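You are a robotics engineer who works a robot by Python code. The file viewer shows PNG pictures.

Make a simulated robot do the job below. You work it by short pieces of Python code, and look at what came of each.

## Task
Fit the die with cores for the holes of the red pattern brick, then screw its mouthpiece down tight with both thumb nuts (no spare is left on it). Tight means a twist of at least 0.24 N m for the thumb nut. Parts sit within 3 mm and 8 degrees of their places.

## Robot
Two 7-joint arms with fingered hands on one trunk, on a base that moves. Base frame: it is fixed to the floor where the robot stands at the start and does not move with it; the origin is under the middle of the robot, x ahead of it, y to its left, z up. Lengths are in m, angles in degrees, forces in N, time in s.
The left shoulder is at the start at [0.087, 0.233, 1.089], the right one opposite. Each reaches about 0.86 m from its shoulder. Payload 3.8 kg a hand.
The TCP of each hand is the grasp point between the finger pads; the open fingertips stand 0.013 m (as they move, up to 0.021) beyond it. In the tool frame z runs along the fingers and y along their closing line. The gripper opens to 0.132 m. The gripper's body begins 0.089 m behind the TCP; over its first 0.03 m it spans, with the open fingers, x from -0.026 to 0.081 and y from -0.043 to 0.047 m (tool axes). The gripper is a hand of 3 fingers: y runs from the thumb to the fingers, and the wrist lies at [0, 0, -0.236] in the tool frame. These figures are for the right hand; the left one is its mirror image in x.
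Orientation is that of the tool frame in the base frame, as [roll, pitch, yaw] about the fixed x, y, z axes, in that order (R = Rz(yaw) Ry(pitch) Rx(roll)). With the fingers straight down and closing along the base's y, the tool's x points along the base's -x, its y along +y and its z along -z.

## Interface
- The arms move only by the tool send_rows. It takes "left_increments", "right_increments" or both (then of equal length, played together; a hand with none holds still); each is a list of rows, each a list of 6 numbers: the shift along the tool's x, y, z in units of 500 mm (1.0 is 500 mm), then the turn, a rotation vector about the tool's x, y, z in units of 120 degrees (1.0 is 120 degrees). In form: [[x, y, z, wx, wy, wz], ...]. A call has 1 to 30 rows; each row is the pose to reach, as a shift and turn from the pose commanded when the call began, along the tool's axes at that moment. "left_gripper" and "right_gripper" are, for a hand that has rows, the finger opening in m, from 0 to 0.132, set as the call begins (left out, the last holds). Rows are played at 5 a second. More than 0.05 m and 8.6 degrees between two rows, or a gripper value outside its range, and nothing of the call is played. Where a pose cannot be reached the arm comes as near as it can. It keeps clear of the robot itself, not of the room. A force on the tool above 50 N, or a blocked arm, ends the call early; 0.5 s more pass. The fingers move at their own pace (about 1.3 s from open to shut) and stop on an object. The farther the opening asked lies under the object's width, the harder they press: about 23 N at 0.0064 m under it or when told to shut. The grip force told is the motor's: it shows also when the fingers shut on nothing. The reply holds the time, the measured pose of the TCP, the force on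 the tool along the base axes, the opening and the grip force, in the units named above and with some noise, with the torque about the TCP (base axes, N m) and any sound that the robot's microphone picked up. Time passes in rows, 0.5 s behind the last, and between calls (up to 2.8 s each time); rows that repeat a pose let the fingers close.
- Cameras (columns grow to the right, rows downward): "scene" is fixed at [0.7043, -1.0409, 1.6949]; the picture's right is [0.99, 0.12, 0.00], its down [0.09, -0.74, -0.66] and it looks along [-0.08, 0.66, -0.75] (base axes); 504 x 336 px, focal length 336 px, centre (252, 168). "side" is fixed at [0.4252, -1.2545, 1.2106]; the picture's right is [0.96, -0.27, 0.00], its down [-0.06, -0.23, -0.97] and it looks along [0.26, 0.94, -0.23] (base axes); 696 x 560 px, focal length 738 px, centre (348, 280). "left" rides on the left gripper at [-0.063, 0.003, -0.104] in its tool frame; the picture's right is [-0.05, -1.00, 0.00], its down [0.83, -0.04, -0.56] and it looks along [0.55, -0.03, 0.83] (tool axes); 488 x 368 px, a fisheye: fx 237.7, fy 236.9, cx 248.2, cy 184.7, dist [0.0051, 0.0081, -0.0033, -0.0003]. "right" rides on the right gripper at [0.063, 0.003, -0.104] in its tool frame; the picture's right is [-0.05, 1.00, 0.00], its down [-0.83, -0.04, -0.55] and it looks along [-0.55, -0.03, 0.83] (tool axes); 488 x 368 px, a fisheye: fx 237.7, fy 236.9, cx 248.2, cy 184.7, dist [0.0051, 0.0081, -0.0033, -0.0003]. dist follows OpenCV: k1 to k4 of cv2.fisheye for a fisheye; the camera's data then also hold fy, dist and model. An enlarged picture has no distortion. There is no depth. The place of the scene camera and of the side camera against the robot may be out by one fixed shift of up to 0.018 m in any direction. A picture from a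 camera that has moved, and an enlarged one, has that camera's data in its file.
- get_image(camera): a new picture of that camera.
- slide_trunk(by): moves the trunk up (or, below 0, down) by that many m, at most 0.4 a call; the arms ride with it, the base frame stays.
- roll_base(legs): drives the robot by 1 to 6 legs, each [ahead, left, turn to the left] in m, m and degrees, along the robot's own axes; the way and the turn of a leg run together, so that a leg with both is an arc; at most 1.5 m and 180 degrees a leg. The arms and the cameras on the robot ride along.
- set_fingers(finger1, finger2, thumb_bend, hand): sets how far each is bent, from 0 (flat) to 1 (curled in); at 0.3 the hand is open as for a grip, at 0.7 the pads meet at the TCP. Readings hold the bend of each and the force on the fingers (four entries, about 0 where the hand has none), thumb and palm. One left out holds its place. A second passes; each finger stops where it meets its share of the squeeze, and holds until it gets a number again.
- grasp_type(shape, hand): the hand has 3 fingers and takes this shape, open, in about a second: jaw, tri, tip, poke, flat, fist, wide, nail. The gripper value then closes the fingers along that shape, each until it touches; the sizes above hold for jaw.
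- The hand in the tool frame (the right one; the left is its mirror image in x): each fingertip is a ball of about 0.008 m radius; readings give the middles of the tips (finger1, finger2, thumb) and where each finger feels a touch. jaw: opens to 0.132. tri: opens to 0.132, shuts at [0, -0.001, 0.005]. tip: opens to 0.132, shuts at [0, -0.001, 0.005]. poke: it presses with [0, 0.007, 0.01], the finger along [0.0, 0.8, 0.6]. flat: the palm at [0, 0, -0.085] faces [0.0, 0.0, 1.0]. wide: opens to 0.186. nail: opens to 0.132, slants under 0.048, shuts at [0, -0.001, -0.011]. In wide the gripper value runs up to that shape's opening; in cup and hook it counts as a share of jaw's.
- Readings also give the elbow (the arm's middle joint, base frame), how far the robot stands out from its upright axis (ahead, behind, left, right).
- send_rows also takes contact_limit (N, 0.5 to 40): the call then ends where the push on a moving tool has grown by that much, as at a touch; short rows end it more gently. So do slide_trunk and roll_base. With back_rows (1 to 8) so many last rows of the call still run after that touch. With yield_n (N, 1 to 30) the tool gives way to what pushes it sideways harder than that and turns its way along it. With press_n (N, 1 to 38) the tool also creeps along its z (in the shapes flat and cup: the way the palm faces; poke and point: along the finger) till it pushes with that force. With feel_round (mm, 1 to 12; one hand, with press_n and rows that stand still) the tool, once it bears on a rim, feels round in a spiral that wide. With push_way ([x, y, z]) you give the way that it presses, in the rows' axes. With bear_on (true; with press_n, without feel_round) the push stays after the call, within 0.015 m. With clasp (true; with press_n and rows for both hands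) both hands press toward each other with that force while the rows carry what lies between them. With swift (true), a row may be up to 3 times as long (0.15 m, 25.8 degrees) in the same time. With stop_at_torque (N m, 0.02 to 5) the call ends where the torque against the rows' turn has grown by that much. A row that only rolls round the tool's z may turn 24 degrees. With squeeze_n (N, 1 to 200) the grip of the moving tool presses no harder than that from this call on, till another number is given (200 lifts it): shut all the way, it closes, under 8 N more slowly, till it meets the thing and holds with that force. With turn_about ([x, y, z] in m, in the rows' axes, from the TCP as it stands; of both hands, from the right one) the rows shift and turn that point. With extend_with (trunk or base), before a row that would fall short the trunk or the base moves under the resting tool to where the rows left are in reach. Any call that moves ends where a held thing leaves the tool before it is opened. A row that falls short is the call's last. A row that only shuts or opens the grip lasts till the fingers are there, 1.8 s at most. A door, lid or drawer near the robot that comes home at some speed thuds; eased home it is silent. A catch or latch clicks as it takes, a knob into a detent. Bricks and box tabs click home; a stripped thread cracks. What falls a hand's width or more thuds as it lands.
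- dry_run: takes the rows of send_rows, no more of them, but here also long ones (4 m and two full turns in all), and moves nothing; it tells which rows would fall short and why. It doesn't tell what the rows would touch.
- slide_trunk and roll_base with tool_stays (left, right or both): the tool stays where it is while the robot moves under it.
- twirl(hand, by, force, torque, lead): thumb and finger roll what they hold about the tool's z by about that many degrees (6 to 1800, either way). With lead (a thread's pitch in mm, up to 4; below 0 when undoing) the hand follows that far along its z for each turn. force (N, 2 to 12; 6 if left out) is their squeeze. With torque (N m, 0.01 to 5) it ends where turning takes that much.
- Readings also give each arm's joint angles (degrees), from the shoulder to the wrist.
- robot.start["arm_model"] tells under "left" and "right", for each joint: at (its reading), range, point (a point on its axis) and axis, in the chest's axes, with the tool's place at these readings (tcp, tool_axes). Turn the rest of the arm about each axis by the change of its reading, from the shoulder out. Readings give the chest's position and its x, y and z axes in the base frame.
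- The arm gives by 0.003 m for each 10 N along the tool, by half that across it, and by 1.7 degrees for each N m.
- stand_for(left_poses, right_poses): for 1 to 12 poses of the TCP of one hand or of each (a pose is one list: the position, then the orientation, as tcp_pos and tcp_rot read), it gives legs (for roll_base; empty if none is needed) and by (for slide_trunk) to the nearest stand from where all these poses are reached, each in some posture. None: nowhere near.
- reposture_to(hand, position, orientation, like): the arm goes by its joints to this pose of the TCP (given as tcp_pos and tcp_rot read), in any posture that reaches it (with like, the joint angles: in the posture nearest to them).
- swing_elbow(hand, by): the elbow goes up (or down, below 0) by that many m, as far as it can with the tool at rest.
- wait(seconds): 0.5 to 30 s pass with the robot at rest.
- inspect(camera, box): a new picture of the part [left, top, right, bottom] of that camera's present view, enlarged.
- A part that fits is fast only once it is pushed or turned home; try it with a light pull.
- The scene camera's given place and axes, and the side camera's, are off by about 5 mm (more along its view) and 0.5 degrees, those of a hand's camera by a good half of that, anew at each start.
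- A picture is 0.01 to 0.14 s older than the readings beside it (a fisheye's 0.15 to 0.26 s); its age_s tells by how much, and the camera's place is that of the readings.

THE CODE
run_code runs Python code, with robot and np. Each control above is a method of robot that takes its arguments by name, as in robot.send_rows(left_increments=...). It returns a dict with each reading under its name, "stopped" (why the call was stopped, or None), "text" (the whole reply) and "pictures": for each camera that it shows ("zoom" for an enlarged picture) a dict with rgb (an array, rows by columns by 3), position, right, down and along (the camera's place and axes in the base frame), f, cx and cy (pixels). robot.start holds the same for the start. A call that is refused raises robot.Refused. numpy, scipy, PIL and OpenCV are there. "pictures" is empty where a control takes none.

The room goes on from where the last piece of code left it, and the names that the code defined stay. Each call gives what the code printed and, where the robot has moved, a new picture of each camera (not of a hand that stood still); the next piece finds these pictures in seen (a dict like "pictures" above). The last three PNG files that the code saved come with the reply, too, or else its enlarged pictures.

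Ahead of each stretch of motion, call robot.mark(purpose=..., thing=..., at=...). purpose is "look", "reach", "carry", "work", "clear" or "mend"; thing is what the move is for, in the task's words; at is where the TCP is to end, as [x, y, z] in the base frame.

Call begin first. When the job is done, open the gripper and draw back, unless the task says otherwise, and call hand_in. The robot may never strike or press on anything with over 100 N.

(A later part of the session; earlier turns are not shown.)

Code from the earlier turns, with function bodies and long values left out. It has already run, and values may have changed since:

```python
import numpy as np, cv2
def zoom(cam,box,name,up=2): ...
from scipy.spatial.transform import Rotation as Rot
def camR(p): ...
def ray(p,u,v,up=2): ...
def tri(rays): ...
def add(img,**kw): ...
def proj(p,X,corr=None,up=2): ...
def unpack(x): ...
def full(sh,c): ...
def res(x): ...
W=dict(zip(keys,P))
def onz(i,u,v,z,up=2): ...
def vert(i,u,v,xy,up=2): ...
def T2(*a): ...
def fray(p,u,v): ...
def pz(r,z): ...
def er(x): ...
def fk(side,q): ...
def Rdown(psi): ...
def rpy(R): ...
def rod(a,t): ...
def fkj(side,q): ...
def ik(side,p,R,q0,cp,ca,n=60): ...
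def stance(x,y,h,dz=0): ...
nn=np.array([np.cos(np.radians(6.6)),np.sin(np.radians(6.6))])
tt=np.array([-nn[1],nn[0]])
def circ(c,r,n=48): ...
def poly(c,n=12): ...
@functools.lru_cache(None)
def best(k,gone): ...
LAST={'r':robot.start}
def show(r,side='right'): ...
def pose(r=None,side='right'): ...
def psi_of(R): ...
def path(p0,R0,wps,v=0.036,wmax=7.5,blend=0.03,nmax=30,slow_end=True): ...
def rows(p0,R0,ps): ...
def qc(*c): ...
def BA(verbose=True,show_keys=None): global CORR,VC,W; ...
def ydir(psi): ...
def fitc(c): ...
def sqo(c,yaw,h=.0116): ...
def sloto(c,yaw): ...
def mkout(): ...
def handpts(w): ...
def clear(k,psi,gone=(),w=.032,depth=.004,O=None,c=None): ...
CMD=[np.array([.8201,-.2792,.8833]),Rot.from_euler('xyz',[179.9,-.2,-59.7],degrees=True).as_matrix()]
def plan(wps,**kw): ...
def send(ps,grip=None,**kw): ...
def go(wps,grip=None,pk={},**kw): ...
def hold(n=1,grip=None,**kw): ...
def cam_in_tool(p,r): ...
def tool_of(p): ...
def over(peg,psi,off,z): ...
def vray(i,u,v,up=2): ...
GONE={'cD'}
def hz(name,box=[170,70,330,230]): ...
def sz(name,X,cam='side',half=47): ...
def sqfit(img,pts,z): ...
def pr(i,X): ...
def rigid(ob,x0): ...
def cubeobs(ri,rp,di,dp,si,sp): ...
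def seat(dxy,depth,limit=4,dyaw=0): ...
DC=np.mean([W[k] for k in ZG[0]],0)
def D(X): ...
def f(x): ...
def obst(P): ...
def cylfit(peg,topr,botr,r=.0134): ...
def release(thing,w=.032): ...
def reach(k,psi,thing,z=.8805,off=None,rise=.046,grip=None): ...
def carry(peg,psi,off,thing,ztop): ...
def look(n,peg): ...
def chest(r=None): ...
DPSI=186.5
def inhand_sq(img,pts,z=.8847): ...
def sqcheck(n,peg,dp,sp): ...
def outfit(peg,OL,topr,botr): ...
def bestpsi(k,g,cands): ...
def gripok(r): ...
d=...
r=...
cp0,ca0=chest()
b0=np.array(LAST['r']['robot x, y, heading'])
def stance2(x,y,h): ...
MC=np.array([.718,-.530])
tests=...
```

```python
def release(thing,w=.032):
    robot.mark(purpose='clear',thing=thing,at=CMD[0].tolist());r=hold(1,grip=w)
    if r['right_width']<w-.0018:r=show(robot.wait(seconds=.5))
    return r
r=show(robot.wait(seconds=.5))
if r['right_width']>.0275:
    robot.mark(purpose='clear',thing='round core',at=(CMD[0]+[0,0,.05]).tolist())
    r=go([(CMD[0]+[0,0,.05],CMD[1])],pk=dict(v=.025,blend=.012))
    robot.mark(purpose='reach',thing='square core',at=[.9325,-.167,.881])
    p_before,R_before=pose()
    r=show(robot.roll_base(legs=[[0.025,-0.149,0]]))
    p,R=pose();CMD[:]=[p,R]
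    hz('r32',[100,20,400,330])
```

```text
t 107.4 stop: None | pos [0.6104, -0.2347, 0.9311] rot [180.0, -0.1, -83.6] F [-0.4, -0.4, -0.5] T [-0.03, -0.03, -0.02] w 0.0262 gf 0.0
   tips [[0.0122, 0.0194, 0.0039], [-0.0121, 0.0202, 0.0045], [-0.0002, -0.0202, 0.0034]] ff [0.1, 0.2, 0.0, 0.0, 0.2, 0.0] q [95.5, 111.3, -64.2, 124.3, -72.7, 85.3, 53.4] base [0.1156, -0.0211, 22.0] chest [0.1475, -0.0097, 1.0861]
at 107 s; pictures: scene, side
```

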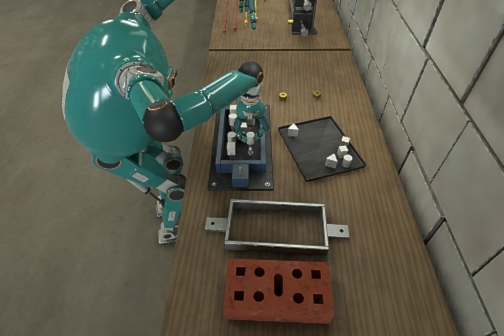

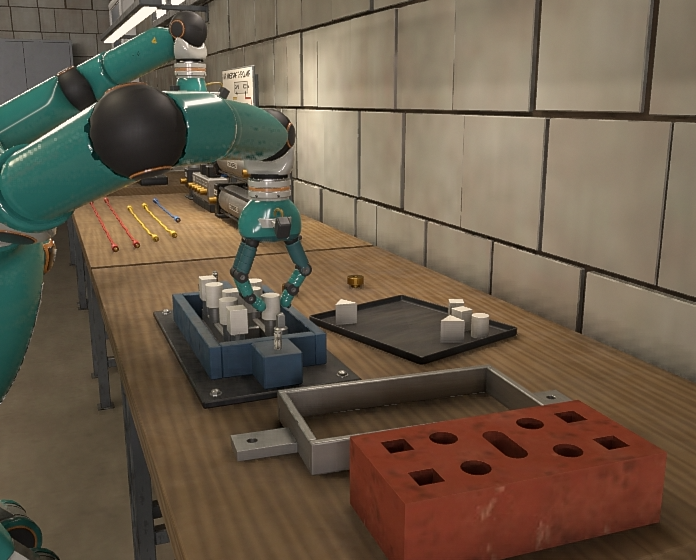

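```python
r=hold(1,grip=.0325);sz('d33',W['R3']+[-.01,0,.005])
```

```text
t 108.2 stop: None | pos [0.6104, -0.2346, 0.9312] rot [180.0, 0.0, -83.6] F [0.0, 0.0, -0.1] T [0.0, -0.01, 0.0] w 0.031 gf 0.1
   tips [[0.0119, 0.0237, 0.0055], [-0.0126, 0.0233, 0.0051], [0.0001, -0.0236, 0.0039]] ff [0.0, 0.0, 0.0, 0.0, 0.0, 0.0] q [95.5, 111.3, -64.2, 124.3, -72.7, 85.3, 53.4] base [0.1157, -0.0211, 22.0] chest [0.1475, -0.0097, 1.0861]
    ["right joints allow a turn about the tool's z of: [110.0, -220.0]"]
   err mm [ 1.2 -0.  -0.8] deg [-0.   0.  -0.1]
d33 {'f': 4396.4, 'cx': 854.4, 'cy': 154.9, 'rgb': (560, 696, 3)}
at 108 s; pictures: scene, right, side, d33.png
```

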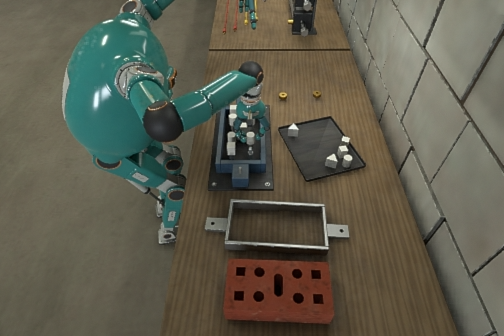

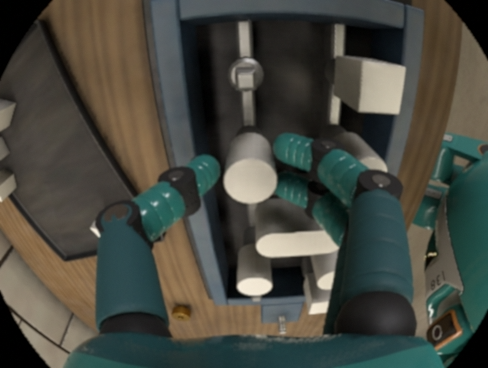

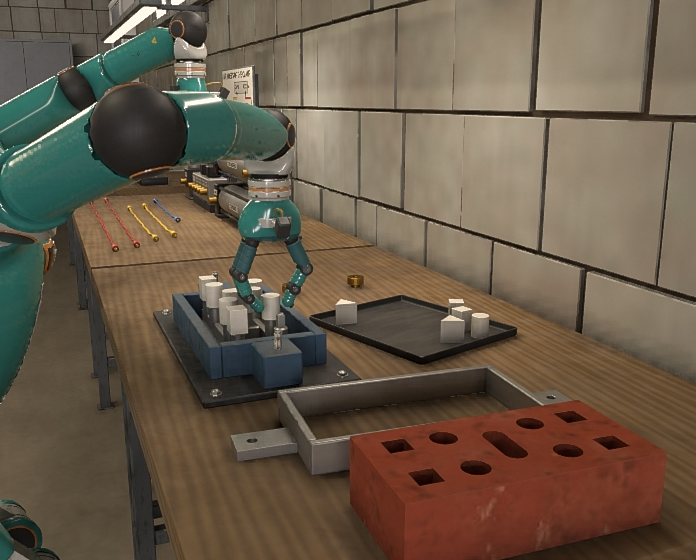

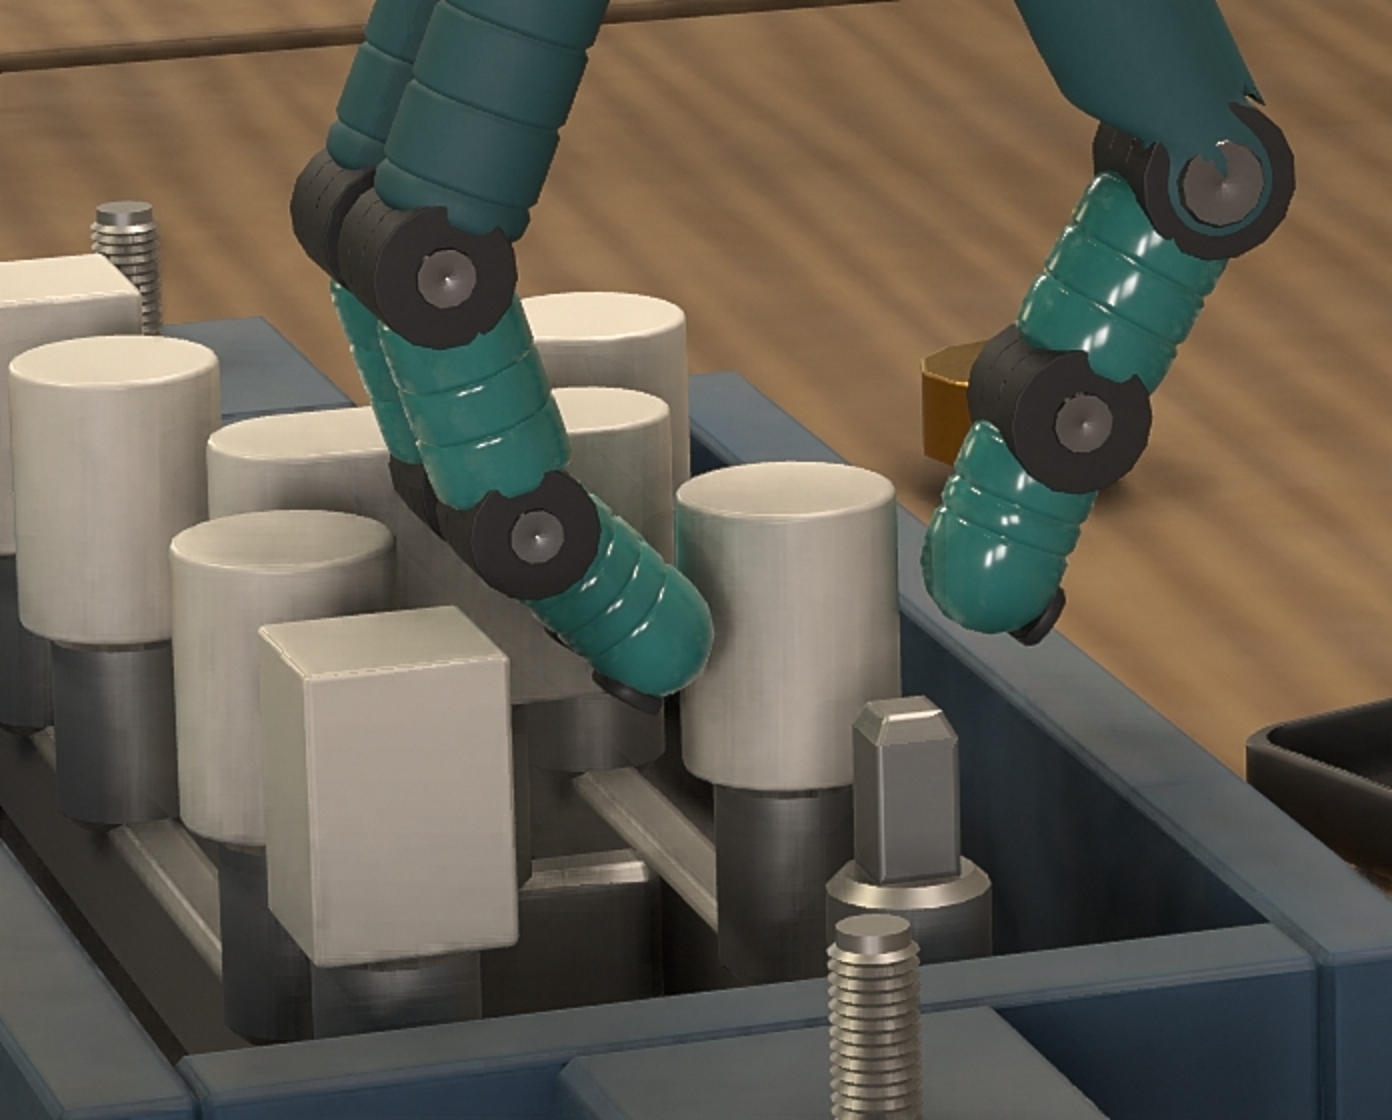

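```python
robot.mark(purpose='clear',thing='round core',at=(CMD[0]+[0,0,.05]).tolist())
r=go([(CMD[0]+[0,0,.05],CMD[1])],pk=dict(v=.025,blend=.012))
robot.mark(purpose='reach',thing='square core',at=[.9325,-.167,.881])
pb,Rb=pose();dcmd=CMD[0]-pb
r=show(robot.roll_base(legs=[[0.025,-0.149,0]]))
p,R=pose();CMD[:]=[p+dcmd,R@Rb.T@CMD[1]];print(r['stands out'])
hz('r34',[60,130,400,340])
```

```text
t 109.3 stop: None | pos [0.6101, -0.2342, 0.9813] rot [180.0, 0.0, -83.6] F [-0.3, -0.8, 0.5] T [-0.01, 0.01, 0.02] w 0.0321 gf 0.0
   tips [[0.0115, 0.0247, 0.0047], [-0.0121, 0.0238, 0.0053], [0.0005, -0.0253, 0.0034]] ff [0.0, 0.1, 0.1, 0.0, 0.1, 0.1] q [99.2, 110.9, -58.9, 121.0, -68.2, 93.7, 53.1] base [0.1157, -0.0211, 22.0] chest [0.1476, -0.0097, 1.0861]
    ["right joints allow a turn about the tool's z of: [110.0, -220.0]"]
   err mm [ 0.9  0.4 -0.7] deg [-0.   0.  -0.1]
t 111.5 stop: None | pos [0.6888, -0.3626, 0.9811] rot [180.0, 0.0, -83.5] F [-0.5, -0.6, 0.8] T [0.0, 0.01, 0.02] w 0.0321 gf 0.1
   tips [[0.0115, 0.0247, 0.0047], [-0.0121, 0.0238, 0.0053], [0.0005, -0.0253, 0.0034]] ff [0.0, 0.1, 0.1, 0.1, 0.0, 0.0] q [99.2, 110.9, -58.9, 121.0, -68.2, 93.7, 53.1] base [0.1861, -0.1493, 21.8] chest [0.2253, -0.138, 1.0863]
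[0.591, 0.28, 0.402, 0.616]
r34 {'f': 227.7, 'cx': 284.0, 'cy': 160.3, 'rgb': (488, 488, 3)}
at 112 s; pictures: scene, right, left, side, r34.png
```

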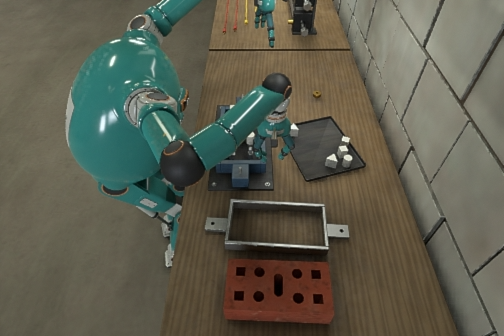

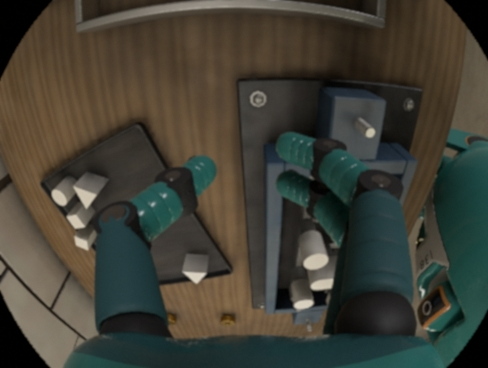

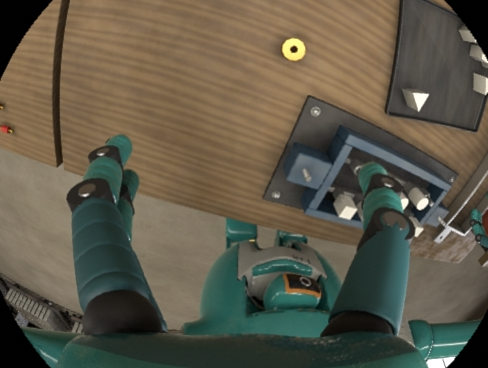

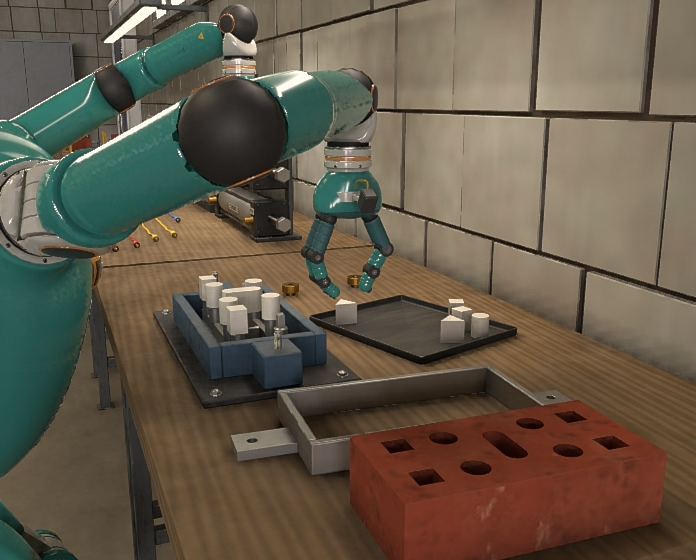

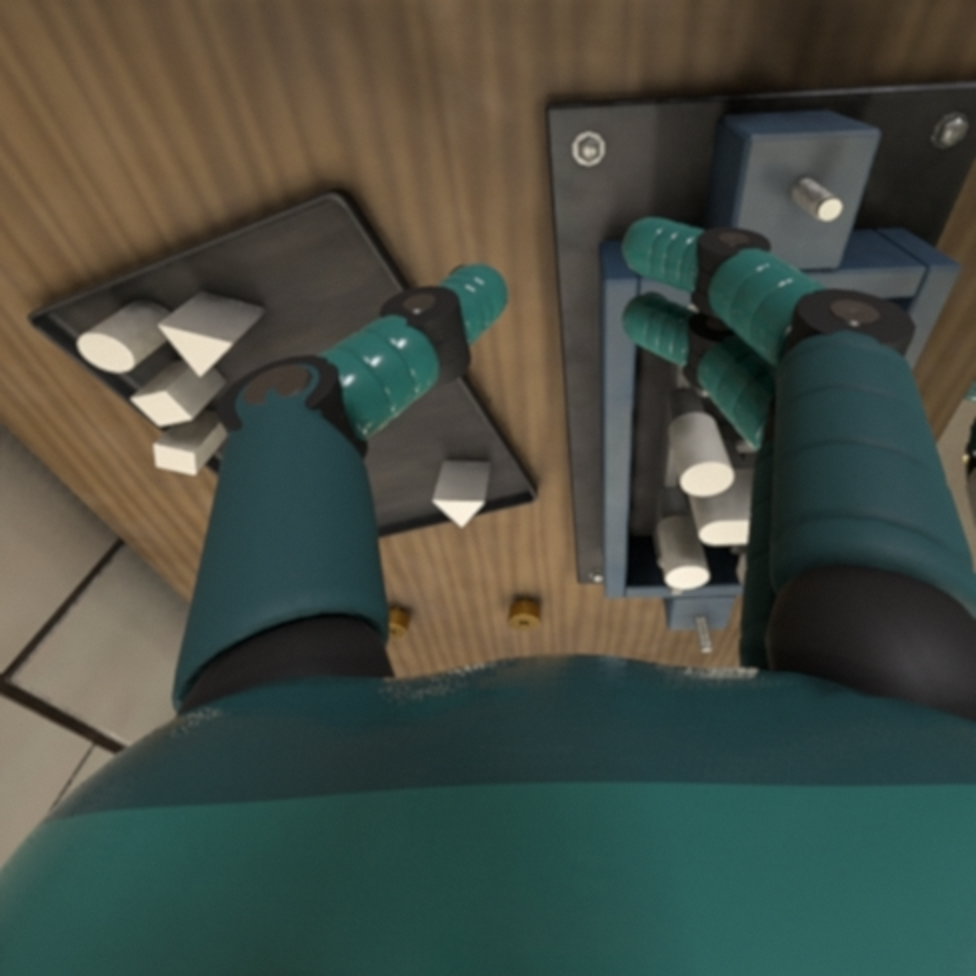

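```python
for X,uv in ((W['SN'],(828,209)),(W['tA0'],(462,527)),(W['N1'],(524,621)),(W['R3']+[0,0,.015],(706,479)),(W['cE'],(106,352)),(W['tB0'],(198,377))):
    print(np.round(pr('r34',X)-uv,1),np.round((onz('r34',*uv,X[2])-X)*1e3,1))
def planto(t,psi,rise=0):
    return t
def wp_rot(p0,R0,t,dpsi,z):
    pass
tq=over('qC',342,[0,-.001],.881)
rw,ps=plan([(tq+[0,0,.075],342),(tq+[0,0,.03],342),(tq,342)],v=.03,blend=.016,wmax=8.2);print(len(rw),robot.dry_run(right_increments=rw)['text'])
tq2=over('qD',377.7,[0,-.001],.881)
print(robot.dry_run(right_increments=rows(*CMD,[(tq+[0,0,.07],Rdown(270)),(tq+[0,0,.07],Rdown(342)),(tq2+[0,0,.07],Rdown(360))]))['text'])
sz('d34',pose()[0]);sz('s34',pose()[0],'scene')
```

```text
[2.7 1.2] [ 1.2 -0.4  0. ]
[ 1.3 -1. ] [1.1 1.4 0. ]
[1.  1.3] [ 1.1 -2.9  0. ]
[3.  0.3] [ 1.6 -0.2  0. ]
[2.2 1.1] [ 0.8 -0.7  0. ]
[4.6 0. ] [2.6 0.1 0. ]
23 every row is in reach
right fingertips at the last pose, as now bent (base frame): [[0.96, -0.162, 0.875], [0.953, -0.185, 0.875], [0.91, -0.158, 0.876]]
every row is in reach
right fingertips at the last pose, as now bent (base frame): [[0.947, -0.2, 0.945], [0.947, -0.224, 0.945], [0.898, -0.212, 0.946]]
d34 {'f': 4396.4, 'cx': 348.0, 'cy': 274.0, 'rgb': (560, 696, 3)}
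s34 {'f': 1978.9, 'cx': 134.1, 'cy': 247.6, 'rgb': (336, 504, 3)}
at 112 s; pictures: scene, side, d34.png, s34.png
```

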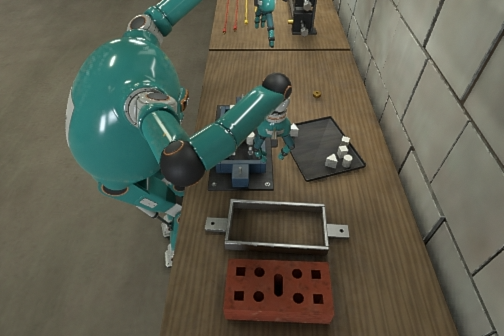

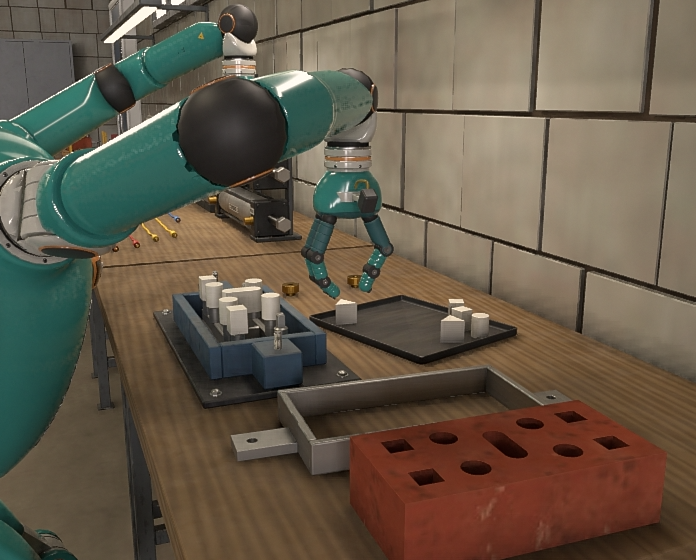

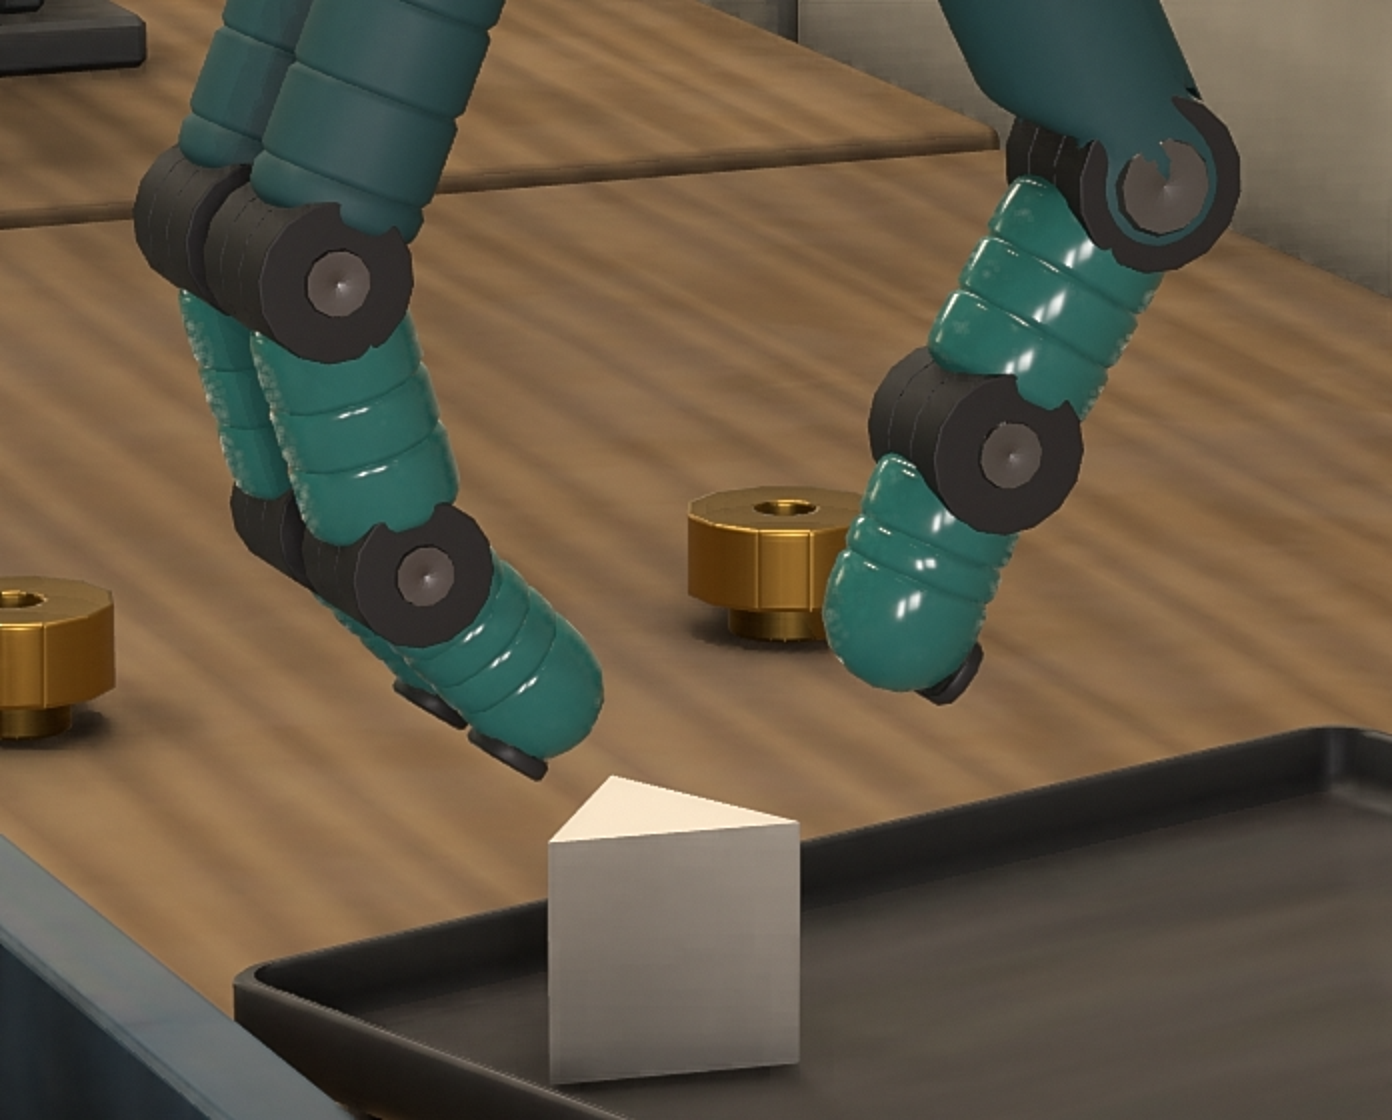

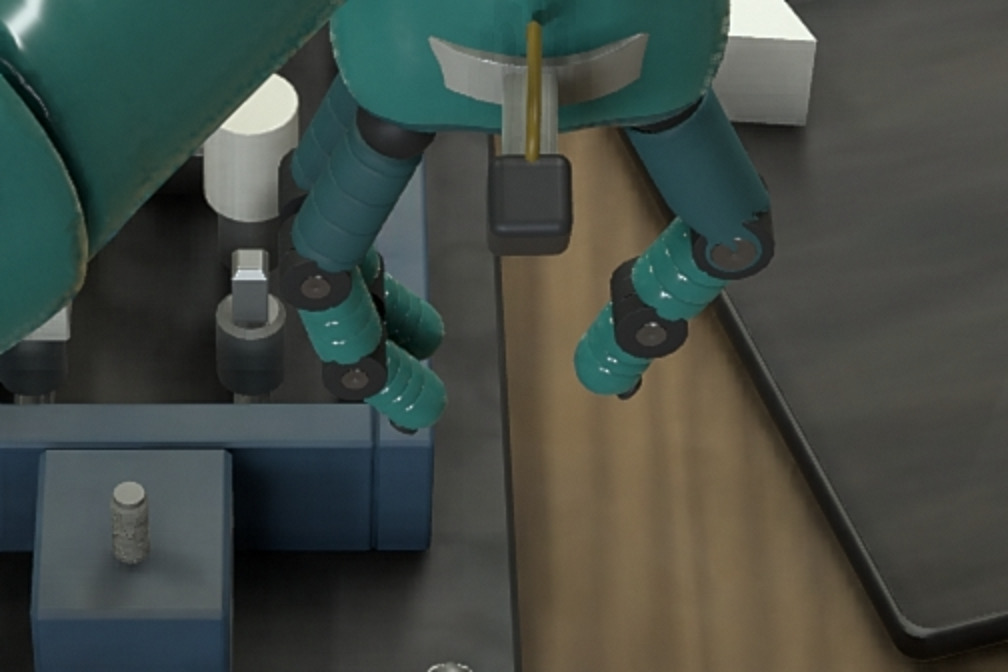

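```python
p,R=pose()
e1=p+R@np.array([.009,-.0352,-.0108])-T2(('d34',1010,455),('s34',650,333))[0];e2=p+R@np.array([.019,.039,-.006])-T2(('d34',425,577),('s34',354,378))[0];print(e1,e2)
SH=np.r_[((e1+e2)/2)[:2]*.5+np.array([.0013,-.0003])*.5,0];print('shift',SH)
def over(peg,psi,off,z):return np.r_[(np.r_[W[peg][:2],0]+SH-Rdown(psi)@np.r_[off,0])[:2],z]
tq=over('qC',342,[0,-.001],.881)
rw,ps=plan([(tq+[0,0,.07],338),(tq+[0,0,.03],342),(tq,342)],v=.03,blend=.016,wmax=8.2);ps=ps[:-1]+[(tq+[0,0,min(.002,(ps[-2][0][2]-tq[2])/2)],ps[-1][1]),ps[-1]]
robot.mark(purpose='reach',thing='square core',at=tq.tolist())
r=send(ps)
if not r['stopped'] and np.abs(pose()[0]-tq).max()<.0025:r=hold(2,grip=.0195)
hz('r35')
```

```text
[ 0.0014 -0.0014 -0.    ] [-0.0001 -0.0011 -0.    ]
shift [ 0.001  -0.0008  0.    ]
t 116.4 stop: None | pos [0.9345, -0.1668, 0.8797] rot [-179.6, 0.3, 71.8] F [0.1, 0.3, 0.3] T [-0.02, -0.01, 0.02] w 0.0321 gf 0.1
   tips [[0.0115, 0.0247, 0.0047], [-0.0121, 0.0238, 0.0053], [0.0005, -0.0253, 0.0034]] ff [0.0, 0.0, 0.0, 0.0, 0.0, 0.0] q [106.8, 46.7, -65.1, 37.8, -95.5, 94.4, -125.6] base [0.1862, -0.1495, 21.8] chest [0.2247, -0.1395, 1.0911]
    ["right joints allow a turn about the tool's z of: [300.0, -40.0]"]
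   err mm [-0.2  1.1 -1.3] deg [-0.16  0.47 -0.2 ]
t 117.7 stop: None | pos [0.9346, -0.1669, 0.8796] rot [-179.6, 0.3, 71.8] F [-0.4, 0.2, -0.4] T [0.0, -0.01, 0.02] w 0.022 gf 10.7
   tips [[0.0122, 0.0188, 0.0053], [-0.0126, 0.0186, 0.0047], [0.0004, -0.0199, 0.0034]] ff [5.2, 5.2, 0.0, 0.0, 10.5, 0.0] q [106.8, 46.8, -65.1, 37.9, -95.5, 94.4, -125.6] base [0.1862, -0.1495, 21.8] chest [0.2248, -0.1395, 1.091]
    ["right joints allow a turn about the tool's z of: [300.0, -40.0]"]
   err mm [-0.1  1.  -1.4] deg [-0.16  0.47 -0.2 ]
r35 {'f': 640.9, 'cx': 237.9, 'cy': 355.0, 'rgb': (488, 488, 3)}
at 118 s; pictures: scene, right, side, r35.png
```

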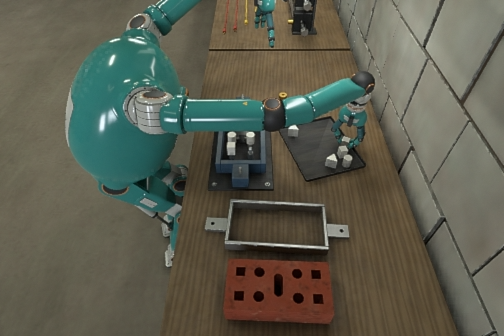

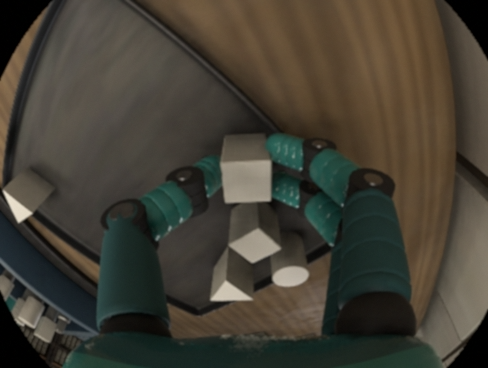

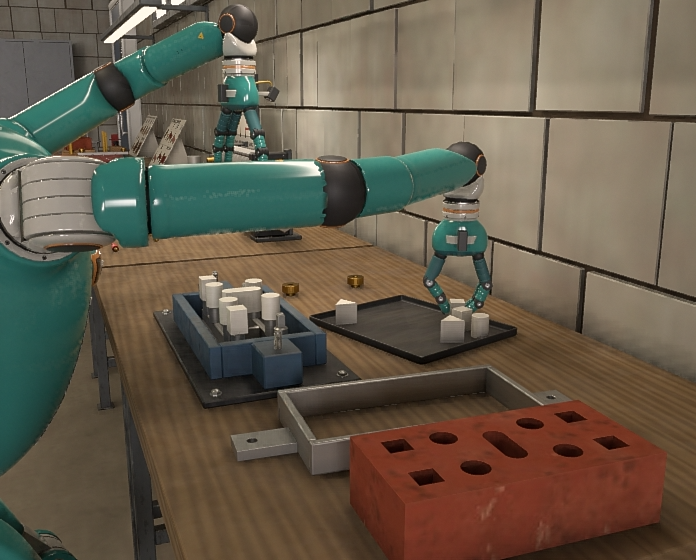

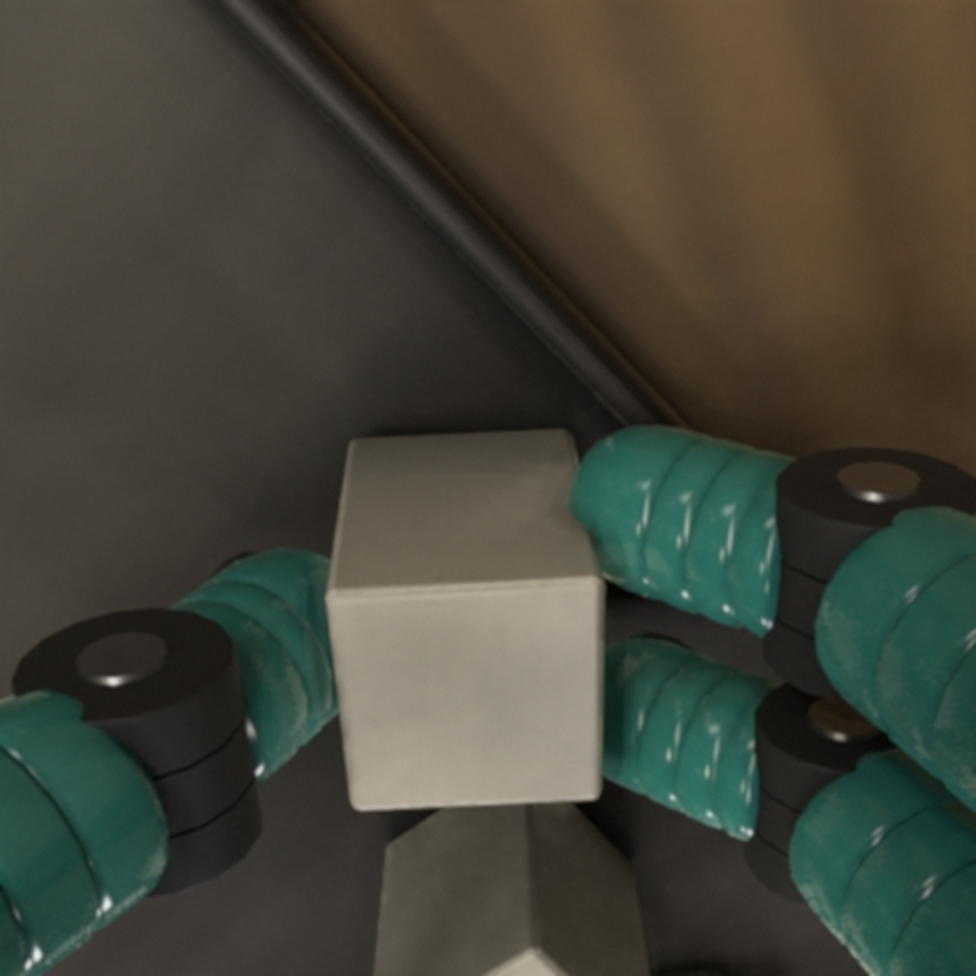

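```python
GONE.add('qC')
off,dy=inhand_sq('r35',[(326,596),(602,580),(601,799),(352,810)])
r=carry('R1',DPSI+180+dy,off,'square core',off[2])
if r:look(36,'R1')
```

```text
off [-0.0001 -0.0007 -0.0049] dyaw -0.2699469864865023 [0.0239 0.0238 0.0241 0.0236]
t 121.9 stop: None | pos [0.594, -0.0897, 0.9564] rot [-179.7, 0.1, 95.9] F [-0.4, -0.7, -0.5] T [-0.01, -0.01, -0.01] w 0.0221 gf 7.9
   tips [[0.0122, 0.0188, 0.0053], [-0.0119, 0.0165, 0.0053], [-0.0007, -0.0185, 0.0031]] ff [3.3, 3.5, 0.0, 0.0, 6.7, 0.0] q [113.2, 58.7, -62.0, 120.7, -75.7, 98.1, -74.8] base [0.1862, -0.1495, 21.8] chest [0.2258, -0.1375, 1.0863]
    ["right joints allow a turn about the tool's z of: [250.0, -100.0]"]
   err mm [ 0.4  1.3 -1.5] deg [-0.13  0.29 -0.33]
r36 {'f': 491.9, 'cx': 238.8, 'cy': 310.5, 'rgb': (488, 488, 3)}
d36 {'f': 4396.4, 'cx': 961.6, 'cy': 321.7, 'rgb': (560, 696, 3)}
s36 {'f': 1978.9, 'cx': 260.8, 'cy': 530.5, 'rgb': (336, 504, 3)}
at 122 s; pictures: scene, right, side, r36.png, d36.png, s36.png
```

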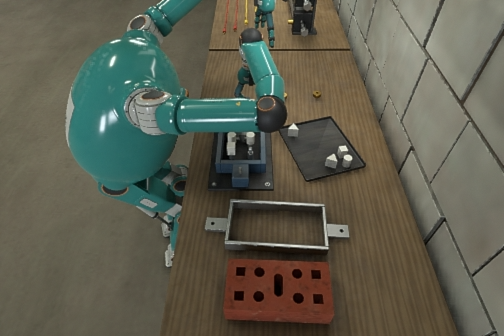

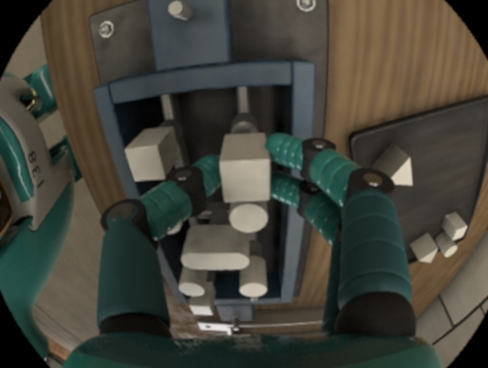

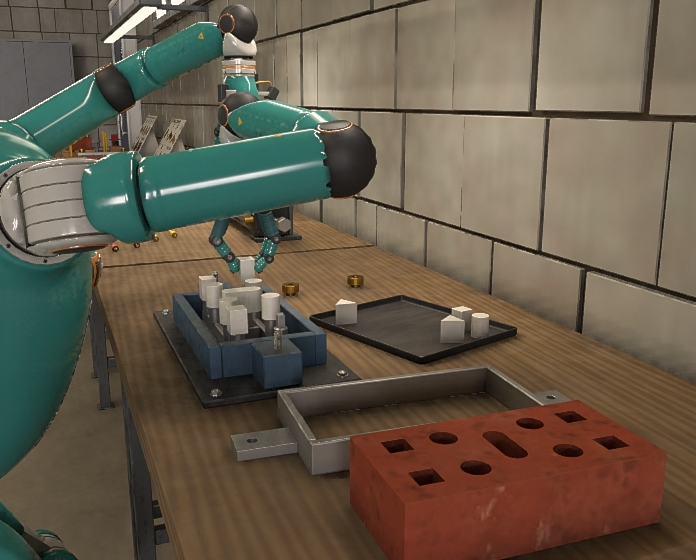

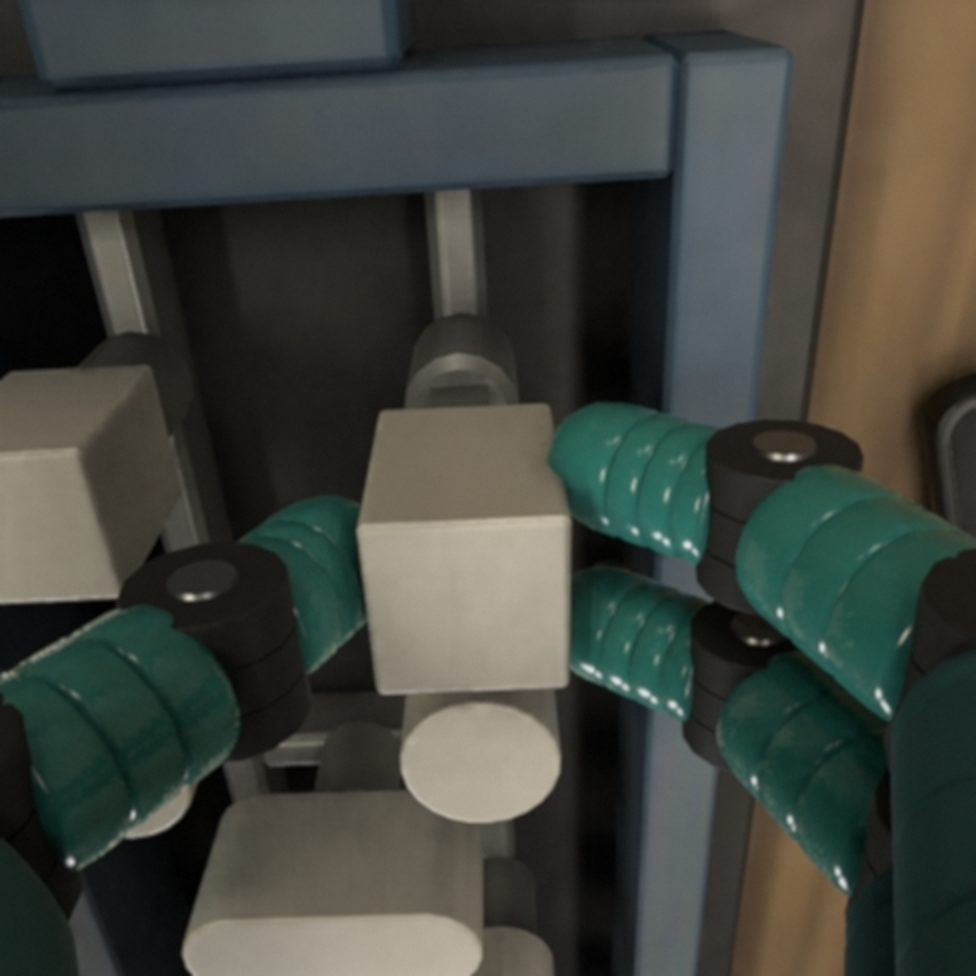

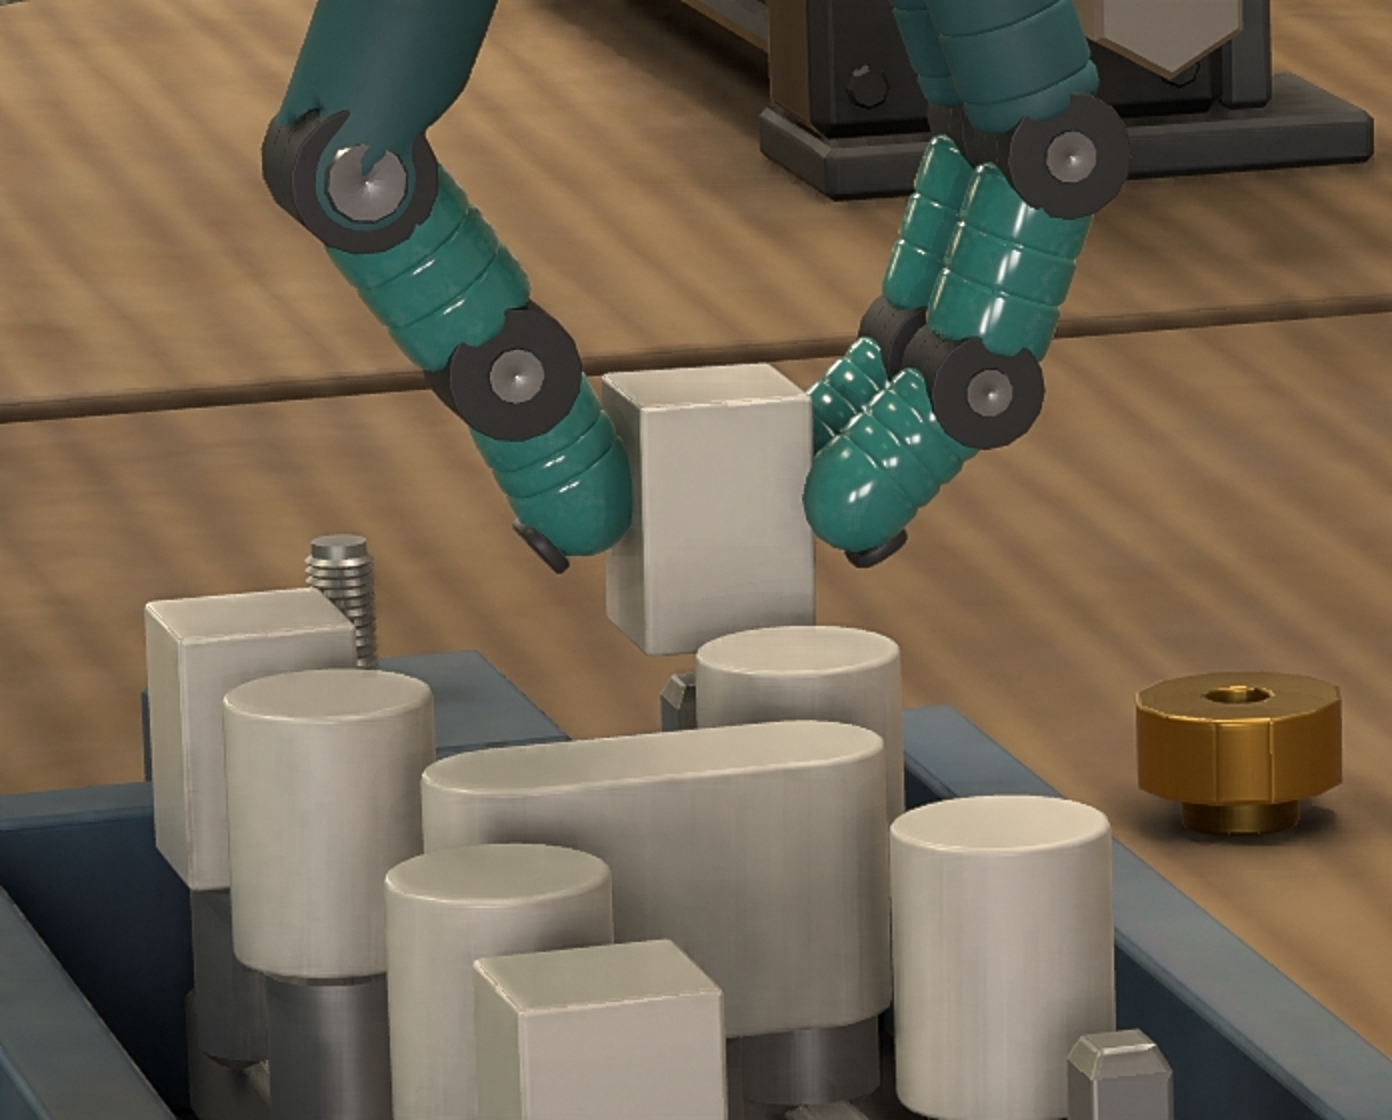

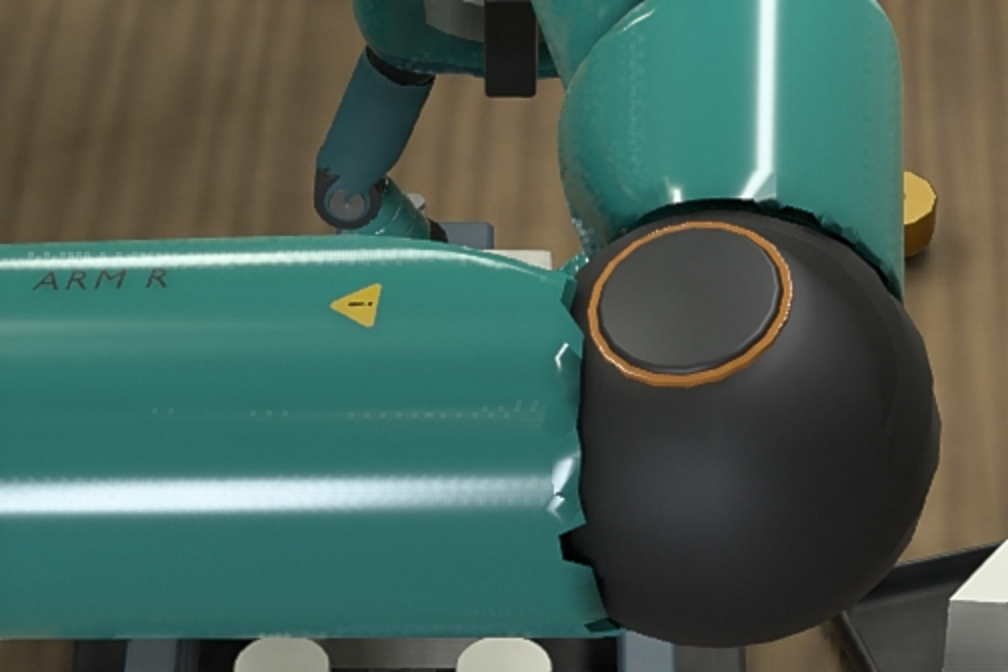

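```python
d,yw=sqcheck(36,'R1',[(642,407),(811,391),(768,364),(603,374),(648,655),None],[None,None,(550,250),None,None,None])
p,R=pose();print('by readings',p+R@off-W['R1']-SH)
if np.abs(d[:2]).max()<.004:
    dd=np.array([d[0],(d[1]+(p+R@off-W['R1']-SH)[1])/2])
    r=seat(-dd*.9,d[2]+.020)
    sz('d37',W['R1']+[0,0,.005])
```

```text
foot-peg [ -73.2 -655.2  164. ] [-12.6   3.6  -6.5] 11419.154776663212
by readings [0.0004 0.0013 0.0406]
at 122 s; pictures: none, as the robot has not moved
```

```python
def cubeobs(ri,rp,di,dp,si,sp):
    h=.0119;H=.035;ob=[]
    for im,pts,ms in((di,dp,[(-h,-h,H),(h,-h,H),(h,h,H),(-h,h,H),(-h,-h,0),(h,-h,0)]),(si,sp,[(-h,-h,H),(h,-h,H),(h,h,H),(-h,h,H),(-h,-h,0),(h,-h,0)])):
        ob+=[(im,m,q) for m,q in zip(ms,pts) if q]
    return ob
d,yw=sqcheck(36,'R1',[(642,407),(811,391),(768,364),(603,374),(648,655),None],[None,None,(550,250),None,None,None])
if np.abs(d[:2]).max()<.004:
    dd=np.array([d[0],(d[1]+.0013)/2])
    r=seat(-dd*.9,d[2]+.020)
    sz('d37',W['R1']+[0,0,.005])
```

```text
foot-peg [1.4 0.1 5.9] [-1.6  0.6  6. ] 3.758837185911716
t 124.0 stop: None | pos [0.5933, -0.0902, 0.9299] rot [-179.7, 0.1, 95.9] F [0.1, 0.3, 0.1] T [-0.02, 0.01, 0.02] w 0.0221 gf 8.7
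   tips [[0.0122, 0.0188, 0.0053], [-0.0119, 0.0165, 0.0053], [-0.0007, -0.0185, 0.0031]] ff [3.3, 3.4, 0.0, 0.0, 7.1, 0.0] q [110.3, 58.4, -63.3, 122.3, -79.1, 96.2, -74.3] base [0.1862, -0.1495, 21.8] chest [0.2258, -0.1376, 1.0863]
    ["right joints allow a turn about the tool's z of: [250.0, -100.0]"]
   err mm [ 1.   1.4 -0. ] deg [-0.13  0.29 -0.33]
d37 {'f': 4396.4, 'cx': 961.6, 'cy': 286.0, 'rgb': (560, 696, 3)}
at 124 s; pictures: scene, right, side, d37.png
```

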